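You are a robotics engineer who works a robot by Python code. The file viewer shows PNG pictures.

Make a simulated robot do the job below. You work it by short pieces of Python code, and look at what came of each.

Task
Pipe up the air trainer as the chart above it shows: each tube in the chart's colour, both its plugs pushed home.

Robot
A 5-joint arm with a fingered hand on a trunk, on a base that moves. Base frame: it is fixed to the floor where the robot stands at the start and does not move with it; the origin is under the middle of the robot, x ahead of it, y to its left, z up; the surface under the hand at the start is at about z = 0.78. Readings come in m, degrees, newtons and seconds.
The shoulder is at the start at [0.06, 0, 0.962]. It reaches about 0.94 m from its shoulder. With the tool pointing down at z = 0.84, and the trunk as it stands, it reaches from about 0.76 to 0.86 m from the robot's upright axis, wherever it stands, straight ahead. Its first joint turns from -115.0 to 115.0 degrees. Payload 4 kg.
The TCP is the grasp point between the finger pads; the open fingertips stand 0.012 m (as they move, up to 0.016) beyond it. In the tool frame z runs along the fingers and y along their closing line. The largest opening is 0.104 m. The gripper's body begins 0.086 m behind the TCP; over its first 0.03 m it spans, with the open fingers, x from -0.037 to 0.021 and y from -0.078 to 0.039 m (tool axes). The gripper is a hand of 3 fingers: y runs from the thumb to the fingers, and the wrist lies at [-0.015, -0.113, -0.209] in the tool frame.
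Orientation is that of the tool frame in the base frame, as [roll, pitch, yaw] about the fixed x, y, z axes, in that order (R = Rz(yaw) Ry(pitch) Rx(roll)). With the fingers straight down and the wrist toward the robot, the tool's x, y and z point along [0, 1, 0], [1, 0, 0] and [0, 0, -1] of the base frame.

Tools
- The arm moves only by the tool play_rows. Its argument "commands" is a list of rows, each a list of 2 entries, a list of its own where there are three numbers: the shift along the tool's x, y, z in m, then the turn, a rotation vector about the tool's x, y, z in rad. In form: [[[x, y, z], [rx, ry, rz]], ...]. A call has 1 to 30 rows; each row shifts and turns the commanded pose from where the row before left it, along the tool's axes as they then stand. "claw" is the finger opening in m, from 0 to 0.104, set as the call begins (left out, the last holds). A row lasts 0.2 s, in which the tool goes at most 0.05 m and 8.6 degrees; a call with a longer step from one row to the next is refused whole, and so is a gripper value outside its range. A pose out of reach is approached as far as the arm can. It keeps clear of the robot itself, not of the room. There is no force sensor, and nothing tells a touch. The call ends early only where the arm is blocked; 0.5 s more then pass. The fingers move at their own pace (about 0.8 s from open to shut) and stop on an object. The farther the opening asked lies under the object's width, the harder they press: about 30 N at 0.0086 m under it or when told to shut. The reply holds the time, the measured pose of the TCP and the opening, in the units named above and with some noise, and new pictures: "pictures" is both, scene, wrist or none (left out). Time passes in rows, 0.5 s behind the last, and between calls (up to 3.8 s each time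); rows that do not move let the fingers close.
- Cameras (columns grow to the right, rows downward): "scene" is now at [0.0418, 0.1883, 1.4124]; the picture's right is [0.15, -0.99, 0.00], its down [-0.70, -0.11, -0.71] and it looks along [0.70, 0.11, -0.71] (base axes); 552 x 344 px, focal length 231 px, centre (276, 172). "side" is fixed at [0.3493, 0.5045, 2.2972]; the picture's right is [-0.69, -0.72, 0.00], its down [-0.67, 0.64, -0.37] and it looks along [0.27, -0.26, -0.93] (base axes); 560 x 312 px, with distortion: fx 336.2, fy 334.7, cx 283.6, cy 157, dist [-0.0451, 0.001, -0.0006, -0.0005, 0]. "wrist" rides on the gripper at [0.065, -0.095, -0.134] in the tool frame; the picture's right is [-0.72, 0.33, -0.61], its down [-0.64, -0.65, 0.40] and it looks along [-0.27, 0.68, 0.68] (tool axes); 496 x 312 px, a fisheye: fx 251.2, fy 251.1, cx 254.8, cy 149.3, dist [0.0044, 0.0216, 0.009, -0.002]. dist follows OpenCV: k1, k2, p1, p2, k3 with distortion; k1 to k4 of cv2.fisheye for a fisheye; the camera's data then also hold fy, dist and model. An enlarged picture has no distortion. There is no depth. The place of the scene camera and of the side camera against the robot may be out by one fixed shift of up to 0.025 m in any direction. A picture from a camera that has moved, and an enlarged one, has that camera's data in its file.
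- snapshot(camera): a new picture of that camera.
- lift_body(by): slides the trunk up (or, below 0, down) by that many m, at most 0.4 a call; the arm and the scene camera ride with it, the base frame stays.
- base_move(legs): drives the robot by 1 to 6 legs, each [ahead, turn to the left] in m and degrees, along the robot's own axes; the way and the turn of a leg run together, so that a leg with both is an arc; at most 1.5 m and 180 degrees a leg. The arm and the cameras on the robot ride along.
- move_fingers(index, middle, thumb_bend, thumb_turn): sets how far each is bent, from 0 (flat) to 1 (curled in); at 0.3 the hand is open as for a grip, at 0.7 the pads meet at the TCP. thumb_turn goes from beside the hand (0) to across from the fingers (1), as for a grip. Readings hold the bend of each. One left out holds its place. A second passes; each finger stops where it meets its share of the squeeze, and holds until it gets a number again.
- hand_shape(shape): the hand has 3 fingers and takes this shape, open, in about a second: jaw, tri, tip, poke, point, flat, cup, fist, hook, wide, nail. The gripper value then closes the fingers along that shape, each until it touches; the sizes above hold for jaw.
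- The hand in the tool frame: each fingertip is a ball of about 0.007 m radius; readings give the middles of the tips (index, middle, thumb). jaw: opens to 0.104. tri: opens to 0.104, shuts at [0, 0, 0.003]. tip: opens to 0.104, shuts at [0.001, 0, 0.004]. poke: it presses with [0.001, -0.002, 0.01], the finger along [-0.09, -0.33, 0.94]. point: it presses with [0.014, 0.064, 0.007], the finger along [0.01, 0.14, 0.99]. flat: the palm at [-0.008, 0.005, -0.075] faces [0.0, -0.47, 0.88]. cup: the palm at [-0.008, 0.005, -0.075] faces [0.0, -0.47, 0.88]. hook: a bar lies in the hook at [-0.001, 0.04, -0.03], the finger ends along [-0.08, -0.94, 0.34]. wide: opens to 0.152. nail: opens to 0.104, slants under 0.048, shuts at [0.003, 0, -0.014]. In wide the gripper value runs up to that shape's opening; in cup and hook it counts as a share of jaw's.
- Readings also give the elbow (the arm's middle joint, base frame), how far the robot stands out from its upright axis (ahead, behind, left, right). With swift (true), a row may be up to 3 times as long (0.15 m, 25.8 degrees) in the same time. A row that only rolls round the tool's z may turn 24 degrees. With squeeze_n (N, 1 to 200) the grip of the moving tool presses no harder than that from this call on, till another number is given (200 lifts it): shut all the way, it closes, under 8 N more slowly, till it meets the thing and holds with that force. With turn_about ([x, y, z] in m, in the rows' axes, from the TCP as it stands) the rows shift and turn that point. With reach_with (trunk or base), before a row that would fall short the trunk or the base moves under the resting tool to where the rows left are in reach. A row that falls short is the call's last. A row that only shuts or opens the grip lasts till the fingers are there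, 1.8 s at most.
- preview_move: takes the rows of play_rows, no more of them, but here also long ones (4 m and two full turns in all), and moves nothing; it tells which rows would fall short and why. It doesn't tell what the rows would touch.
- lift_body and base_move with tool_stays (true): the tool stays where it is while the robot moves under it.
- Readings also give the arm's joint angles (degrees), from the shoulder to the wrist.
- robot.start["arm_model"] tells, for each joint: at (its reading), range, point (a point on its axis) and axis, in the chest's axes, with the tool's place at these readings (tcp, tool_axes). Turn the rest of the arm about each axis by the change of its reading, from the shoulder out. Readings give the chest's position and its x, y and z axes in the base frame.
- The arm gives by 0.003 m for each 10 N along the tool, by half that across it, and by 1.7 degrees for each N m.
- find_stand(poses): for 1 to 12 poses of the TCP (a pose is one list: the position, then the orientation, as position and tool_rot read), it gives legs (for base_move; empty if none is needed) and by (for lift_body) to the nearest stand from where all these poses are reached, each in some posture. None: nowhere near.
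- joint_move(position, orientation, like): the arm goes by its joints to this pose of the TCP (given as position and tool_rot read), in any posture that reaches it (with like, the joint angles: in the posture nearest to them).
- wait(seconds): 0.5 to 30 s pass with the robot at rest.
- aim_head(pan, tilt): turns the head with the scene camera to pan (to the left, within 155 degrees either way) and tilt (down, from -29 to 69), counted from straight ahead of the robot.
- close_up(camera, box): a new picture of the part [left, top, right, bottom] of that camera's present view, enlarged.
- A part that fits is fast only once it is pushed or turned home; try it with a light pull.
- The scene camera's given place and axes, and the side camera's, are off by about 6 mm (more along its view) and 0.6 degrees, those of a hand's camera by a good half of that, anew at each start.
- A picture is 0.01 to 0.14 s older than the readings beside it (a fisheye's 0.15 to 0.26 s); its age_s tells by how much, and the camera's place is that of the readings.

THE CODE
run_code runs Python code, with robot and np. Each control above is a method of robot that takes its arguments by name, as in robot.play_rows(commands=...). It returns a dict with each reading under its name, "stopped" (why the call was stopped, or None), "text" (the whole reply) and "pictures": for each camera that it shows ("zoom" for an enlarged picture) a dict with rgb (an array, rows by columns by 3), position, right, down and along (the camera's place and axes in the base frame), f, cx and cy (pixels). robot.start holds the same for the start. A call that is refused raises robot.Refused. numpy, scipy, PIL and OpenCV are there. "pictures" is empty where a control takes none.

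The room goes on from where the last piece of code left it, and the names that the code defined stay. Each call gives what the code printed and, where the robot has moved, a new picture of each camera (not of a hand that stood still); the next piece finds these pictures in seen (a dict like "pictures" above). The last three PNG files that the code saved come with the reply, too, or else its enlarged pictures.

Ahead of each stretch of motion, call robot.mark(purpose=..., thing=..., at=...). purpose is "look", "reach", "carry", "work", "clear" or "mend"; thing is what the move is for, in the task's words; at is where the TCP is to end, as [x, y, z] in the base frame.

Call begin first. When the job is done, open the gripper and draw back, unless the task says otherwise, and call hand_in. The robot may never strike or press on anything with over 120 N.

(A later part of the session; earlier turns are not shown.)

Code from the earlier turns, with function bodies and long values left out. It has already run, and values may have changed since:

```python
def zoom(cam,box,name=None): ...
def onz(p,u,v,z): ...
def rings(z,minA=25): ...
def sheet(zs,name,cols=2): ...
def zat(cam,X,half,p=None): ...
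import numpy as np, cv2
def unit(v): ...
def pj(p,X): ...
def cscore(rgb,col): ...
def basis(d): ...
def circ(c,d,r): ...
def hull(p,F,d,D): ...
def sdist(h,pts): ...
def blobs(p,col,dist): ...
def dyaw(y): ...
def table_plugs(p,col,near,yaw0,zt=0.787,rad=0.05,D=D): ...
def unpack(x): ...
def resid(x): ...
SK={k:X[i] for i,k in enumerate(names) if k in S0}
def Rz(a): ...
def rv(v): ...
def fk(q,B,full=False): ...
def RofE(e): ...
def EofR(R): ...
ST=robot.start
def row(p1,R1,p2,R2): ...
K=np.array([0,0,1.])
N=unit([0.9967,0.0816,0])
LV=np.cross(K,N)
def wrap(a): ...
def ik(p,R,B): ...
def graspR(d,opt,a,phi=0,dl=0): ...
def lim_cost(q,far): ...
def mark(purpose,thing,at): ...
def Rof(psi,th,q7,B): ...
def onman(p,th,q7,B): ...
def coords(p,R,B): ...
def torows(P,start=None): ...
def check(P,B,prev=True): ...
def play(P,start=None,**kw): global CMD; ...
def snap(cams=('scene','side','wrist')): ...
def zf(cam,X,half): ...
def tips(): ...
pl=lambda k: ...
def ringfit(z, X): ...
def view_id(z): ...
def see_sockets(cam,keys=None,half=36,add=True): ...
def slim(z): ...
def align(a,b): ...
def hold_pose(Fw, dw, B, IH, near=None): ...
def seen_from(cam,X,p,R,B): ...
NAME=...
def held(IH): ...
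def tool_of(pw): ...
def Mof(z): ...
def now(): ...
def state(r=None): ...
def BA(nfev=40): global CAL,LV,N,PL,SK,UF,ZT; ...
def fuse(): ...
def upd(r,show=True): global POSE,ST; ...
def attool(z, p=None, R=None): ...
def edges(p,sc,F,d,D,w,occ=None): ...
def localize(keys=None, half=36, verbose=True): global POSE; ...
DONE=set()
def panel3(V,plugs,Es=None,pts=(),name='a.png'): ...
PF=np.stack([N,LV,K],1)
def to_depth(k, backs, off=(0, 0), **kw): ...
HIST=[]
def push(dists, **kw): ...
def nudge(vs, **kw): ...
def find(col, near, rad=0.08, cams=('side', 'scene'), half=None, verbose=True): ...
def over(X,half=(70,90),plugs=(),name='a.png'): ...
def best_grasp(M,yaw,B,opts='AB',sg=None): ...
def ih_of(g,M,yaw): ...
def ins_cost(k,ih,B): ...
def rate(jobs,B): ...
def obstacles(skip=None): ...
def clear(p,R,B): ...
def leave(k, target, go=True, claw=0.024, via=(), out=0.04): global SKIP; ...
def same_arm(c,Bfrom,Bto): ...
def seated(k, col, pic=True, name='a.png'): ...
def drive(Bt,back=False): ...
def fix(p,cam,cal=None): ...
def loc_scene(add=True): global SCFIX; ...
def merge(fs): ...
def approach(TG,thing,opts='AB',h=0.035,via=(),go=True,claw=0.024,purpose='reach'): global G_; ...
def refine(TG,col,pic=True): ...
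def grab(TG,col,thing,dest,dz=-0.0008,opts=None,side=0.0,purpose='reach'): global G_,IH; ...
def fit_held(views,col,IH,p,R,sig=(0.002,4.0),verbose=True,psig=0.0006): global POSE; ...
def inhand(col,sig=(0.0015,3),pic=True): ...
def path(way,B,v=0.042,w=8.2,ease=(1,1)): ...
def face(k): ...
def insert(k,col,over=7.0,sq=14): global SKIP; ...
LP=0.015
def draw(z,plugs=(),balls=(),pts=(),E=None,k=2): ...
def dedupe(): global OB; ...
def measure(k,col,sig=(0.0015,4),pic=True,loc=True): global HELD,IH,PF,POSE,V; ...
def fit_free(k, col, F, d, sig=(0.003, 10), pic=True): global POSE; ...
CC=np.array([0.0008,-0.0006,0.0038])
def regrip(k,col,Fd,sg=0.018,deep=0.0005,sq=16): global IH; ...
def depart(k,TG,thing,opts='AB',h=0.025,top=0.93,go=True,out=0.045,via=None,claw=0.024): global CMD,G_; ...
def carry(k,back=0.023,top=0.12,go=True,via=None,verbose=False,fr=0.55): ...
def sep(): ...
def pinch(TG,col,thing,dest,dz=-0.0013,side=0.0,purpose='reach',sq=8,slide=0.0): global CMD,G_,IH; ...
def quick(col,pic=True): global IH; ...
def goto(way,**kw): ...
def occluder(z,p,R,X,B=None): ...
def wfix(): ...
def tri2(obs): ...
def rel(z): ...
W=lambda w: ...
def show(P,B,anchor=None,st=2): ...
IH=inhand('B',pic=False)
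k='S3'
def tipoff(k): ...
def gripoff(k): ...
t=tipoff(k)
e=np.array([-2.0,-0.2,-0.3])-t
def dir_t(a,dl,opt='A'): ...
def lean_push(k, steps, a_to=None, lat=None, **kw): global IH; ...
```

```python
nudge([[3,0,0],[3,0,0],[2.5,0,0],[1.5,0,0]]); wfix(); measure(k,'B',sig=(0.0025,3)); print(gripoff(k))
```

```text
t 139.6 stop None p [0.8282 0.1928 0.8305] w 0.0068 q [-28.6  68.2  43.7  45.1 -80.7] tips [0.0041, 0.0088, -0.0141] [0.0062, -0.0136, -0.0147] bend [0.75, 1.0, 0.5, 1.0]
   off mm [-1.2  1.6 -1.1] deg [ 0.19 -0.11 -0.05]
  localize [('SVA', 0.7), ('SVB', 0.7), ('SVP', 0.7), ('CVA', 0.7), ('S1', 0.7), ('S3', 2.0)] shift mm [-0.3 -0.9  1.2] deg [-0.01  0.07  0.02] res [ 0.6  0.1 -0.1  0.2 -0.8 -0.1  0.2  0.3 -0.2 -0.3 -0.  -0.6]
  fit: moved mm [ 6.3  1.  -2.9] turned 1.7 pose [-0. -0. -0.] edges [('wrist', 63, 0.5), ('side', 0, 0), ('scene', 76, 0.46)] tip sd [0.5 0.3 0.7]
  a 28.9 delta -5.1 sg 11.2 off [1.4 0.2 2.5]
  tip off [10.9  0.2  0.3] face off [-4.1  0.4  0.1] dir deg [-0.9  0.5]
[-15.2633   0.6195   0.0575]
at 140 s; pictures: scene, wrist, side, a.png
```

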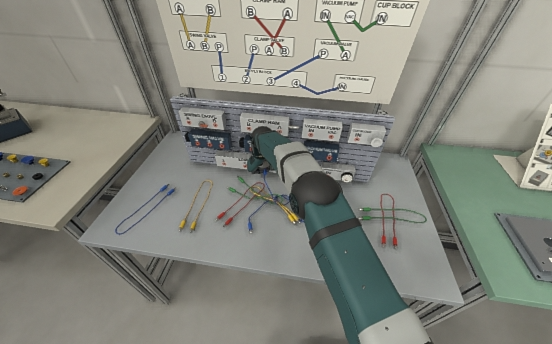

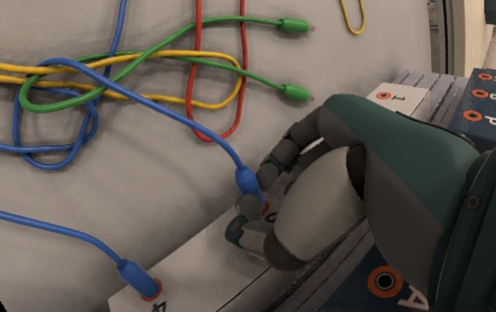

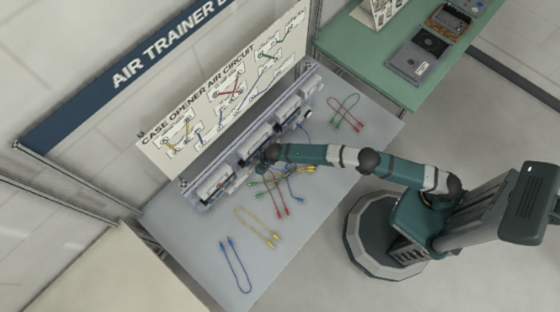

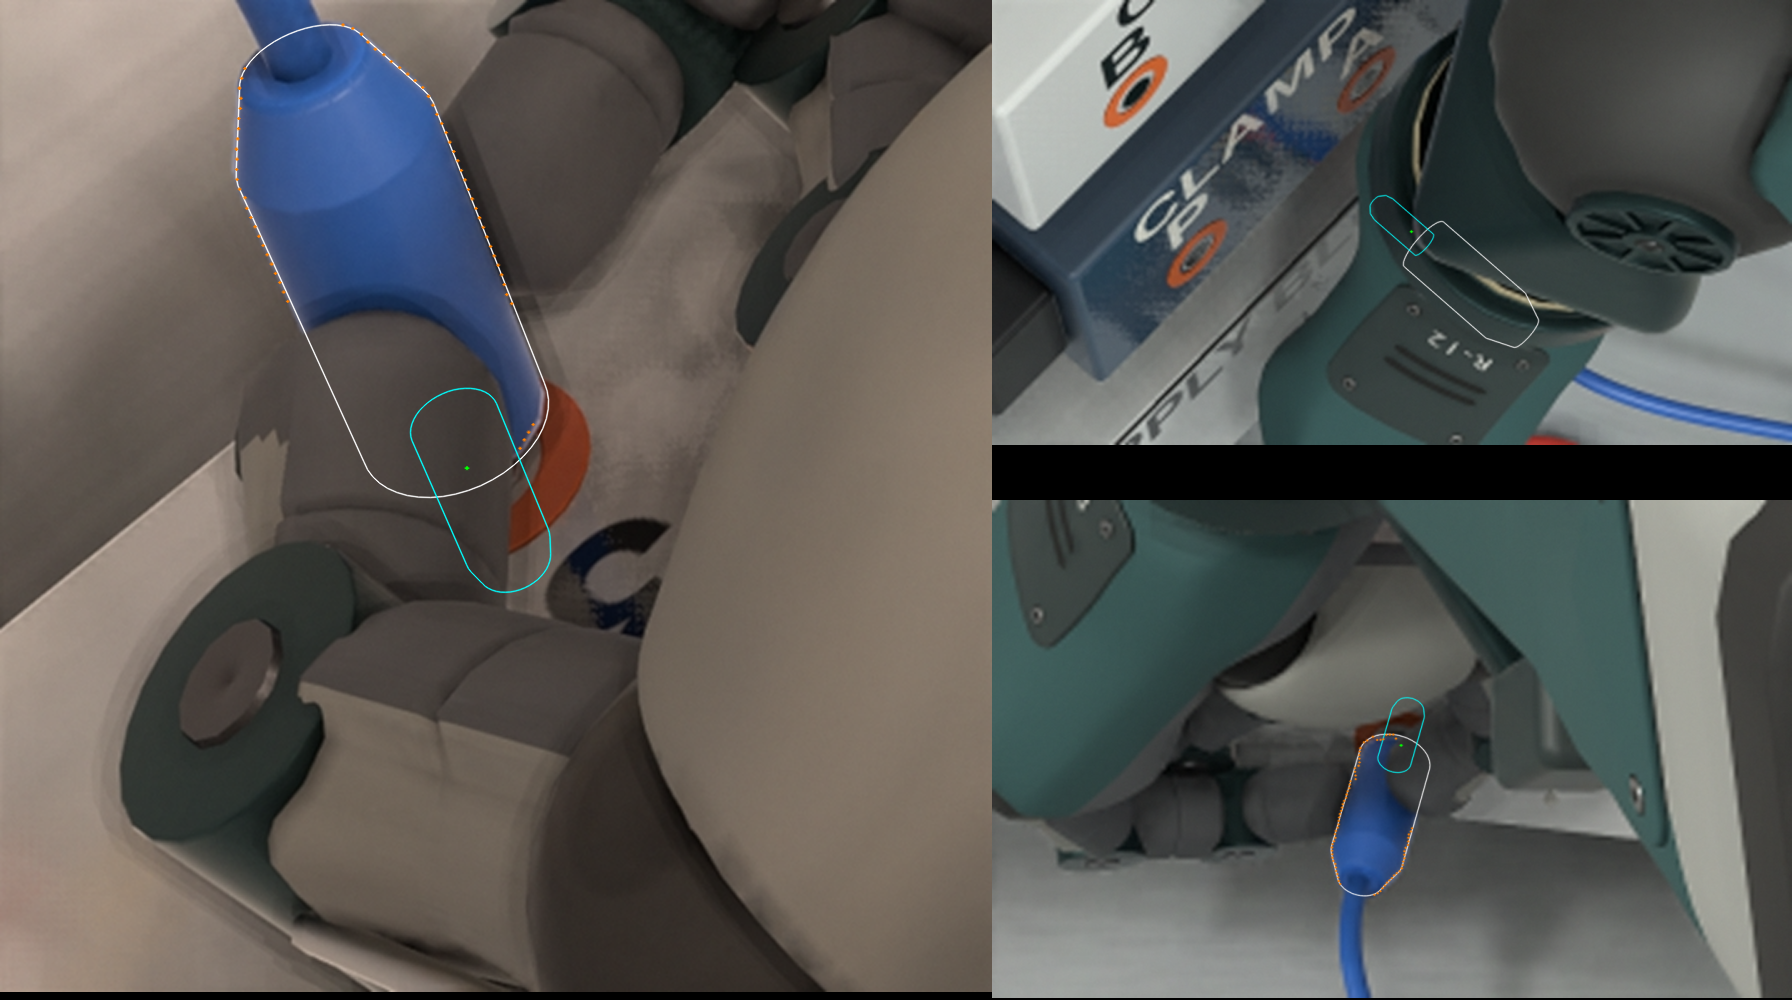

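```python
CC_TIP=CC.copy(); CC=np.array([0.0035,-0.0015,-0.0142])
Fd=(SK[k]-N*0.0043,N)
mark('mend','plug into socket '+NAME[k],state()[0]-N*0.009)
p,R,q,B=state(); dt=R.T@N; dn=unit(np.array([0,0,1.])-dt*dt[2]); print(R@dn)
dv=(R@dn)@np.stack([N,LV,K],1)*2.9
nudge([[-2.5,0,0],[-0.5,0,0],[-5,dv[1]*.6,dv[2]*.6],[-4,dv[1]*.4,dv[2]*.4]],claw=0.021); wfix()
Fd=fit_free(k,'B',*Fd,sig=(0.0015,2))
p,R,q,B=state(); tp=np.array(ST['fingertips']); print(((p+R@tp[[0,2]].T.T.T if False else p+tp[[0,2]]@R.T)-SK[k])@PF*1000)
```

```text
[ 0.0384 -0.4693 -0.8822]
t 140.9 stop None p [0.8177 0.1924 0.8291] w 0.0211 q [-29.   65.4  49.5  41.9 -80.3] tips [0.0019, 0.0179, -0.0143] [0.0032, -0.0185, -0.0149] bend [0.72, 0.94, 0.5, 1.0]
   off mm [ 1.7  2.8 -0. ] deg [ 0.18 -0.22  0.04]
  localize [('SVA', 0.7), ('SVB', 0.7), ('SVP', 0.7), ('CVA', 0.7), ('S1', 0.7), ('S3', 2.0)] shift mm [ 0.6 -1.9  0.6] deg [-0.05  0.11 -0.03] res [-0.2 -0.1 -0.   0.4 -0.5 -0.3  0.1  0.4  0.5 -0.2 -0.  -0.8]
  free plug: face off [-3.6 -0.2 -1. ] dir deg [-1.2 -0.5] edges [57, 0, 57]
[[-23.4665  19.7368  -8.3706]
 [-22.303  -11.7918   9.8394]]
at 141 s; pictures: scene, wrist, side, a.png
```

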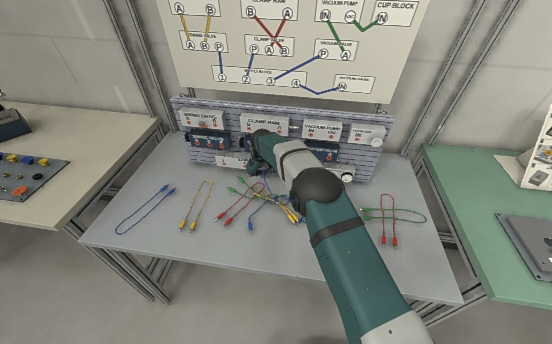

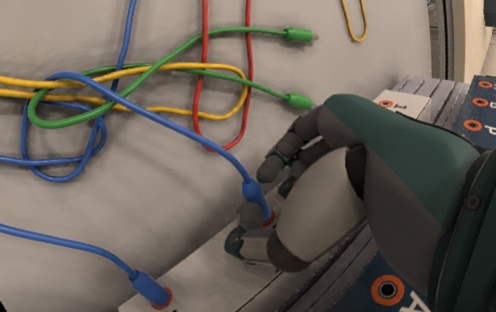

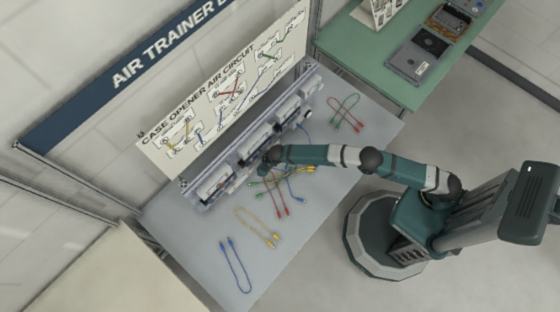

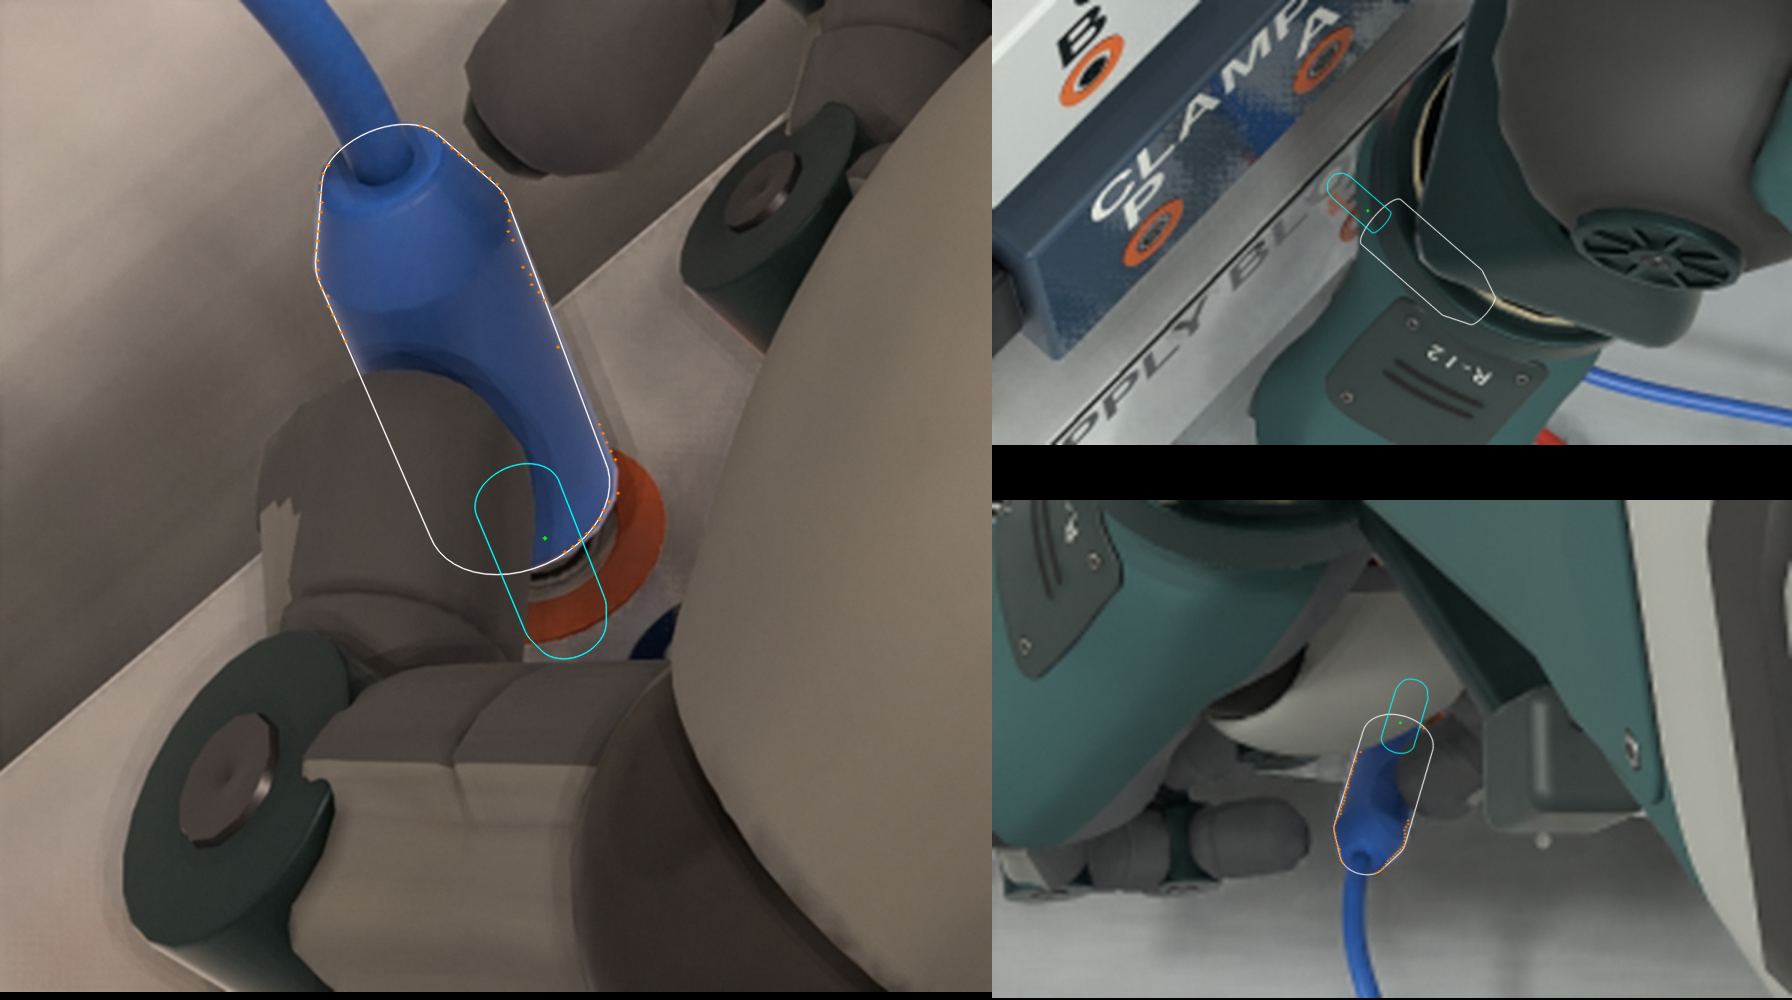

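```python
Fd=(SK[k]-N*0.004-K*0.0003,N)
mark('work','plug into socket '+NAME[k],state()[0]+N*0.004)
regrip(k,'B',Fd,sg=0.0205,deep=0.0003,sq=24); wfix(); measure(k,'B',sig=(0.0015,2),pic=False); print(gripoff(k))
nudge([[3,0,0],[3,0,0],[2,0,0],[1.5,0,0]]); wfix(); measure(k,'B',sig=(0.0025,2)); print(gripoff(k)); sheet(HIST[-2:],'b.png')
```

```text
shift [-1.0642 -2.6547 -1.214 ]
t 141.4 stop None p [0.8186 0.1884 0.827 ] w 0.0211 q [-28.7  65.   50.6  41.2 -80.5] tips [0.0019, 0.0179, -0.0143] [0.0032, -0.0185, -0.0149] bend [0.72, 0.93, 0.5, 1.0]
   off mm [ 1.1  0.7 -1.4] deg [ 0.14 -0.11 -0.04]
t 142.7 stop None p [0.8186 0.1884 0.8265] w 0.0084 q [-28.7  65.1  50.5  41.3 -80.5] tips [0.0025, 0.0091, -0.0144] [0.0031, -0.012, -0.0153] bend [0.75, 0.95, 0.5, 1.0]
  localize [('SVA', 0.7), ('SVB', 0.7), ('SVP', 0.7), ('CVA', 0.7), ('S1', 0.7)] shift mm [ 0.1 -1.8  1.2] deg [-0.08  0.05  0.03] res [ 0.3  0.1 -0.5  0.1 -0.1 -0.   0.1  0.2 -0.  -0.4]
  fit: moved mm [ 0.1  0.4 -1.4] turned 1.4 pose [-0.1  0.1 -0.1] edges [('wrist', 44, 0.85), ('side', 3, 2.1), ('scene', 41, 0.78)] tip sd [0.6 0.6 1.1]
  a 29.4 delta -5.3 sg 19.4 off [-0.3  0.3 -0.5]
  tip off [11.3 -1.  -0.1] face off [-3.7 -0.6 -0.2] dir deg [-1.4  0.2]
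[-23.1031  -0.154   -0.2545]
t 143.9 stop None p [0.8244 0.1884 0.8263] w 0.0071 q [-28.5  66.9  47.1  43.1 -81. ] tips [0.0036, 0.0087, -0.0151] [0.0038, -0.012, -0.0161] bend [0.75, 1.0, 0.5, 1.0]
   off mm [-3.7  1.  -1.4] deg [ 0.05 -0.03  0.24]
  localize [('SVB', 0.7), ('SVP', 0.7), ('CVA', 2.0), ('S1', 0.7), ('S3', 2.0)] shift mm [-0.3 -0.7  1.4] deg [ 0.04  0.05 -0.07] res [ 0.1  0.4  0.  -0.1  0.3  0.3 -0.1 -0.1 -0.4 -0.6]
  fit: moved mm [ 2.3 -0.3 -1.1] turned 0.6 pose [ 0.  -0.2 -0. ] edges [('wrist', 39, 0.5), ('side', 0, 0), ('scene', 46, 0.48)] tip sd [0.6 0.5 1.1]
  a 29.8 delta -5.9 sg 18.0 off [-0.1  0.1 -0.2]
  tip off [14.2 -1.3  0. ] face off [-0.8 -0.8 -0. ] dir deg [-1.8  0.2]
[-18.7863  -0.2545  -0.0813]
at 144 s; pictures: scene, wrist, side, a.png, b.png
```

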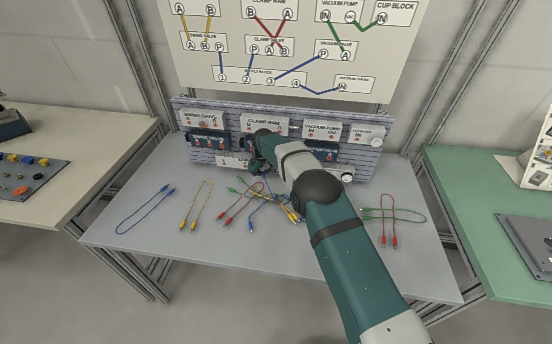

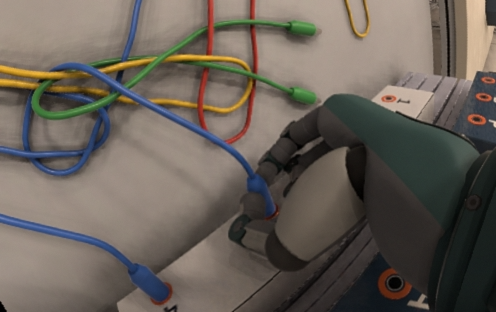

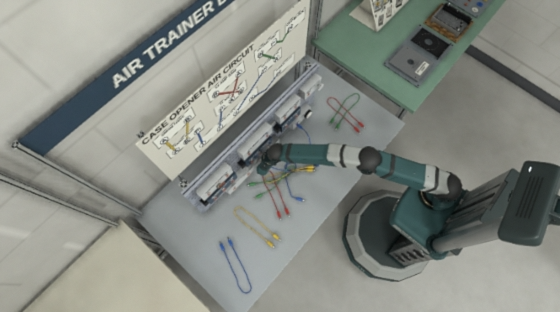

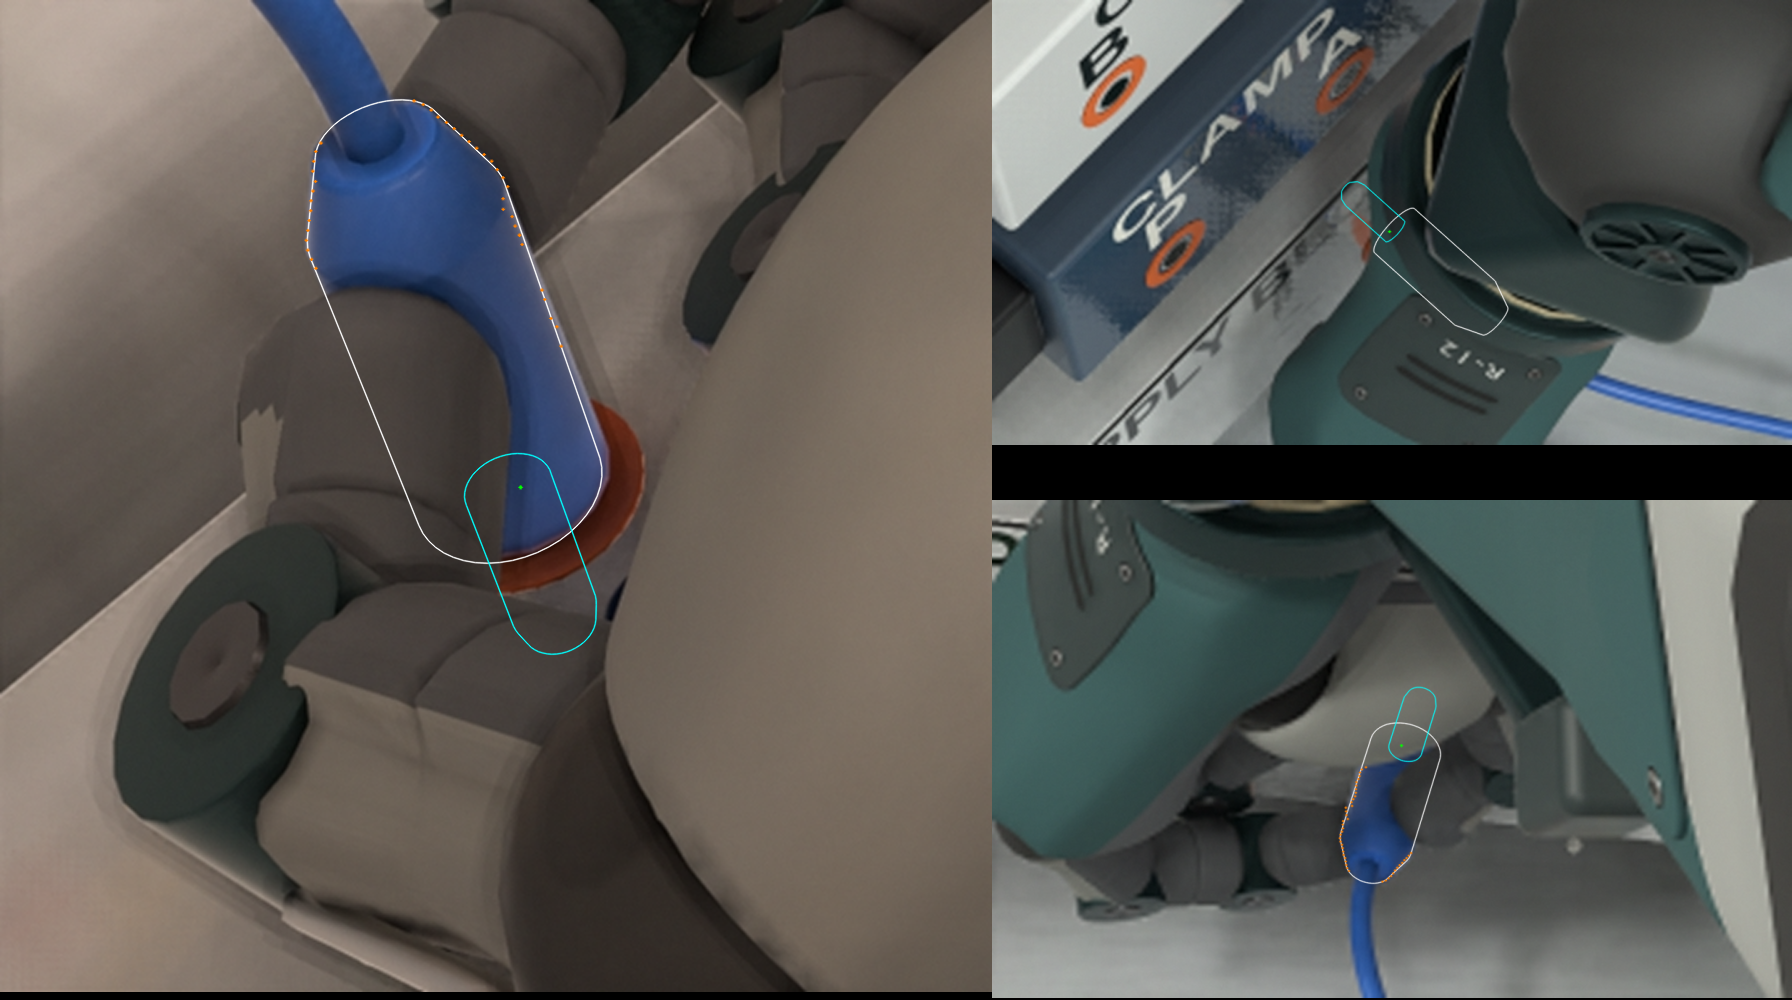

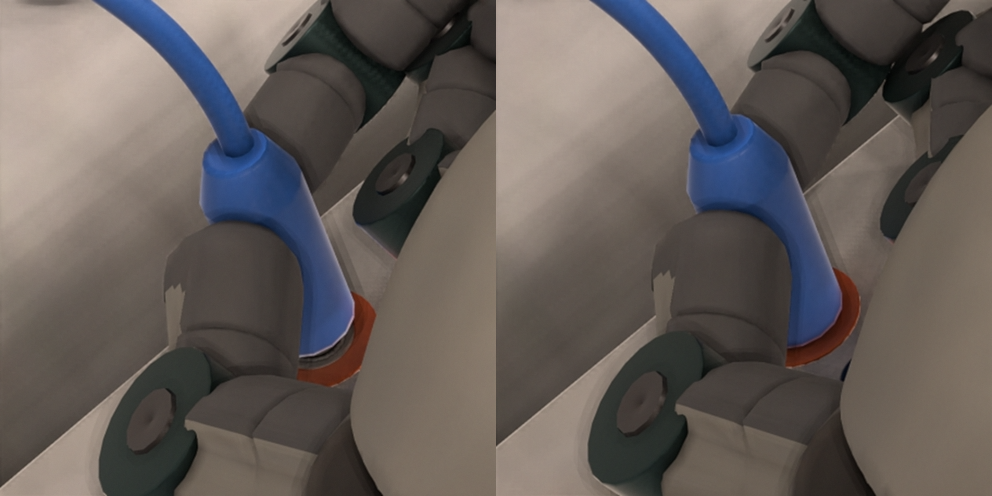

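```python
nudge([[1.5,0,0],[1.2,0,0]]); wfix(); measure(k,'B',sig=(0.002,2),pic=False)
nudge([[-4,0,0],[-4,0,0],[-2.5,0,0]]); wfix(); measure(k,'B',sig=(0.002,2)); sheet(HIST[-3:],'b.png',3)
```

```text
t 144.5 stop None p [0.8248 0.1889 0.8262] w 0.0072 q [-28.4  67.3  46.3  43.7 -81.1] tips [0.0036, 0.0087, -0.0151] [0.0038, -0.012, -0.0161] bend [0.75, 1.0, 0.5, 1.0]
   off mm [-2.   1.1 -1.4] deg [-0.04  0.11  0.01]
  localize [('SVA', 0.7), ('SVB', 0.7), ('SVP', 0.7), ('CVA', 2.0), ('S1', 0.7), ('S3', 2.0)] shift mm [ 0.1 -1.3  1.6] deg [-0.01  0.03  0.04] res [ 0.3  0.2  0.   0.1 -0.4 -0.2  0.3  0.5 -0.1 -0.3  0.1  0.1]
  fit: moved mm [ 0.1  0.  -0.1] turned 0.3 pose [-0.   0.1 -0. ] edges [('wrist', 38, 0.66), ('side', 0, 0), ('scene', 47, 0.33)] tip sd [0.6 0.5 1.1]
  a 29.6 delta -6.1 sg 17.9 off [-0.2  0.1 -0.3]
  tip off [14.9 -1.3  0.3] face off [-0.1 -0.8  0.3] dir deg [-1.9  0.3]
t 145.4 stop None p [0.8225 0.1877 0.8279] w 0.0061 q [-28.6  65.6  49.3  41.9 -80.7] tips [0.0036, 0.0087, -0.0151] [0.0021, -0.0118, -0.0165] bend [0.75, 1.0, 0.5, 1.0]
   off mm [8.1 0.9 0.1] deg [ 0.2  -0.26 -0.22]
  localize [('SVA', 0.7), ('SVB', 0.7), ('SVP', 0.7), ('CVA', 2.0), ('S1', 0.7), ('S3', 2.0)] shift mm [ 0.5 -1.2 -0.1] deg [-0.07  0.04  0.01] res [ 0.2 -0.2 -0.3  0.2 -0.2  0.   0.2  0.5  0.  -0.1 -0.  -0.1]
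  fit: moved mm [-1.7 -0.3  0.1] turned 0.6 pose [ 0.1 -0.3 -0. ] edges [('wrist', 35, 0.55), ('side', 0, 0), ('scene', 42, 0.56)] tip sd [0.6 0.5 1.1]
  a 29.5 delta -5.6 sg 18.9 off [-0.2 -0.2 -0.4]
  tip off [14.6 -2.2  1. ] face off [-0.4 -1.8  0.9] dir deg [-1.6  0.3]
at 145 s; pictures: scene, wrist, side, a.png, b.png
```

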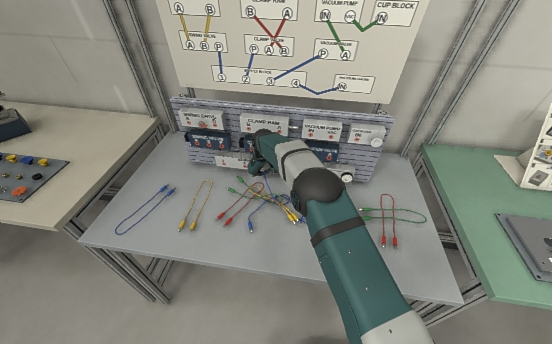

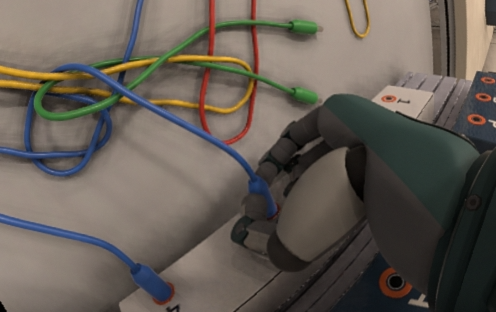

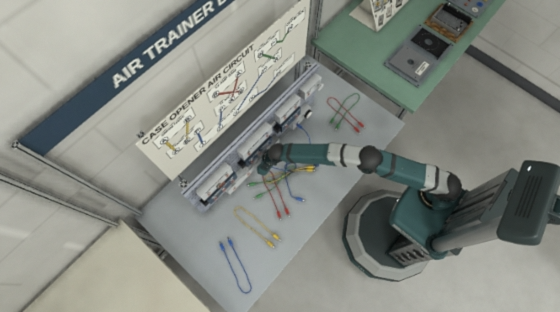

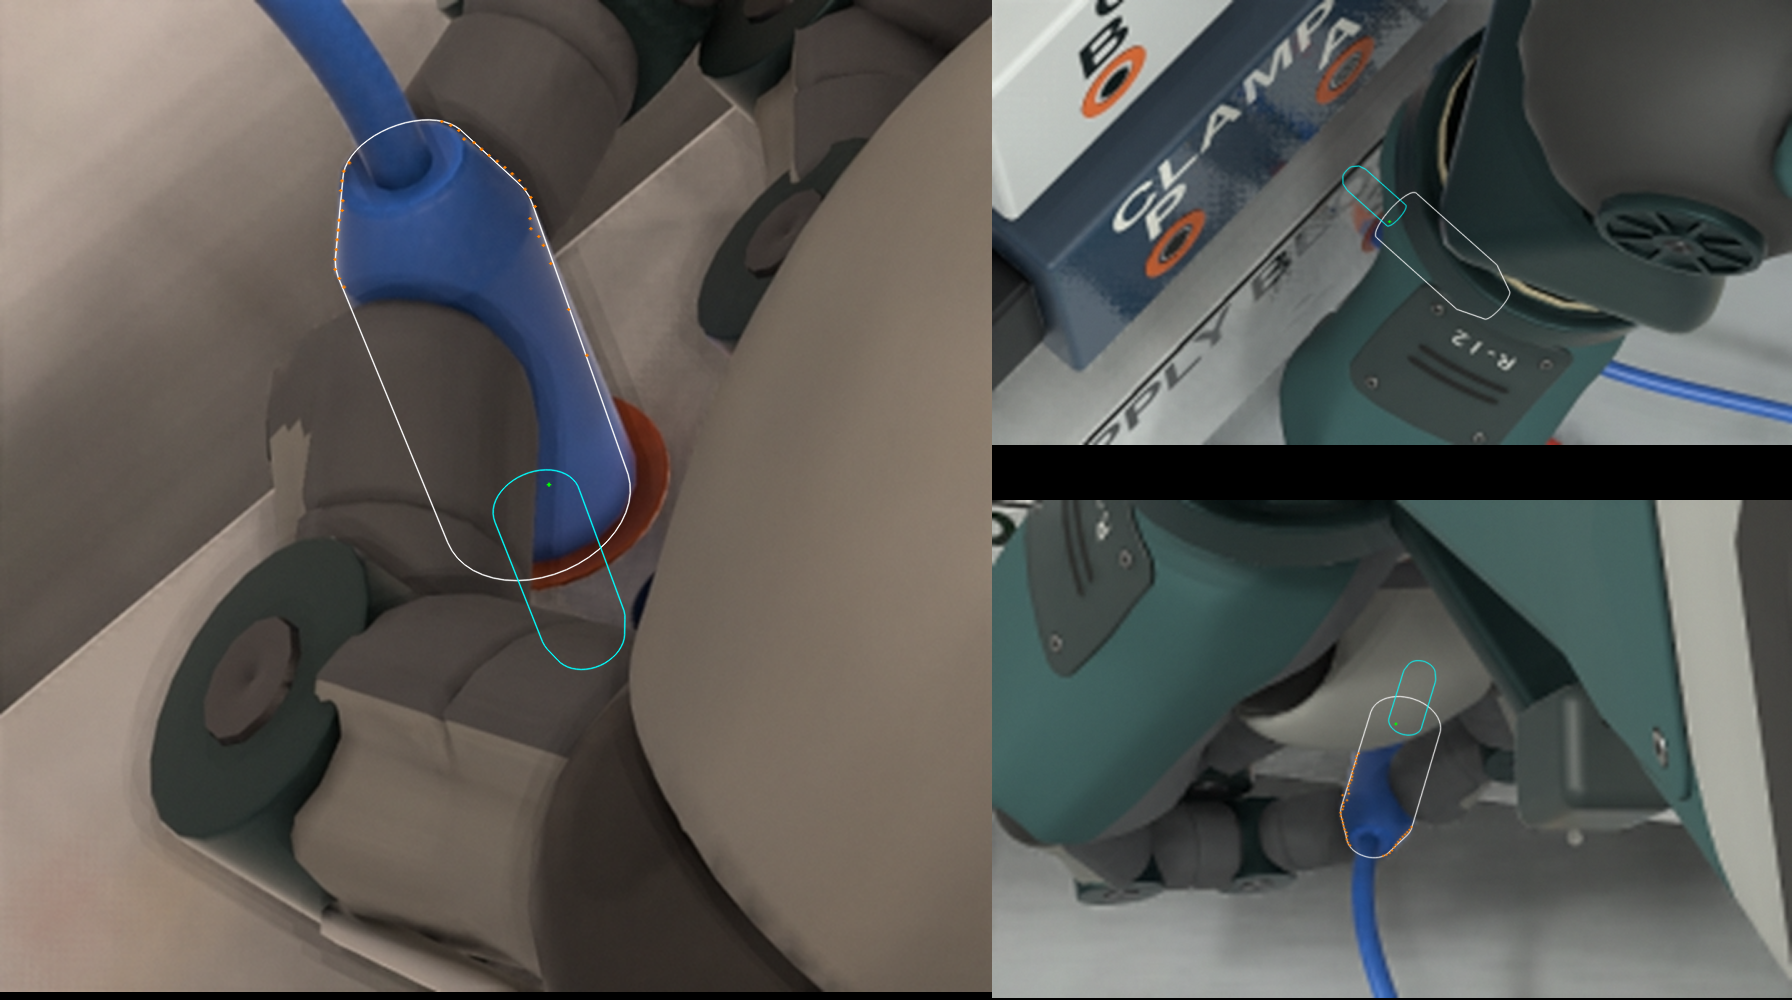

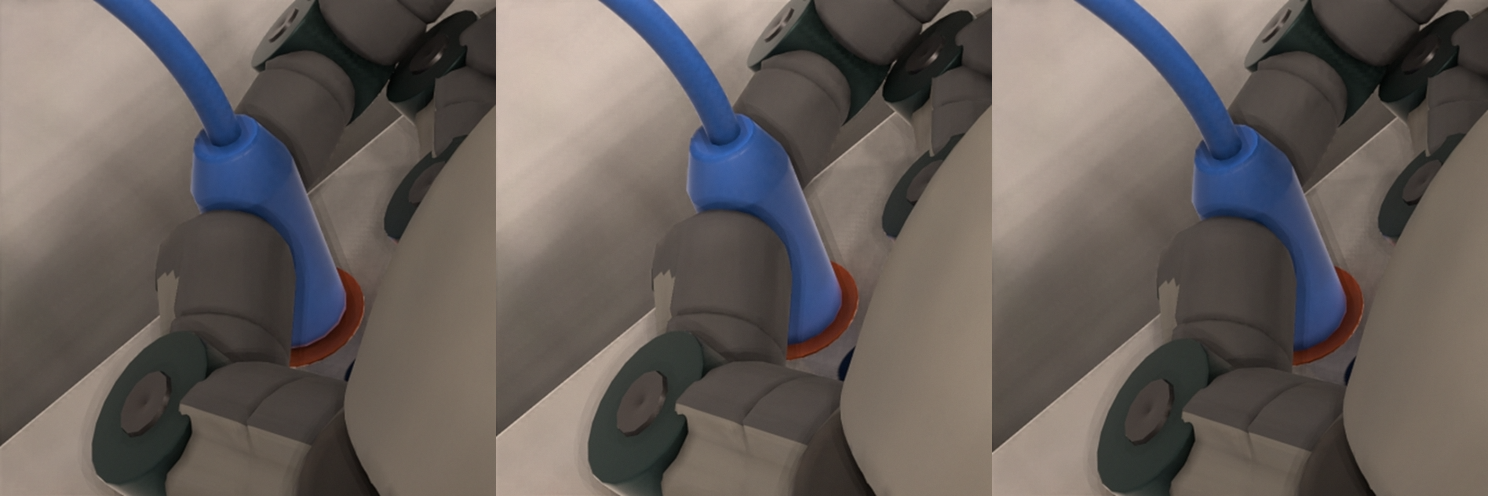

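```python
DONE.add('S3'); snap()
z1=zoom('wrist',[0,20,190,190]); z2=zoom('wrist',[130,0,340,170])
sheet([draw(z1,k=2),draw(z2,k=2)],'a.png')
sheet([draw(zf('side',np.array([0.65,0.15,0.79]),48),k=3)],'b.png',1)
sheet([draw(zf('scene',np.array([0.65,0.15,0.79]),55),k=3)],'c.png',1)
```

```text
at 145 s; pictures: a.png, b.png, c.png
```

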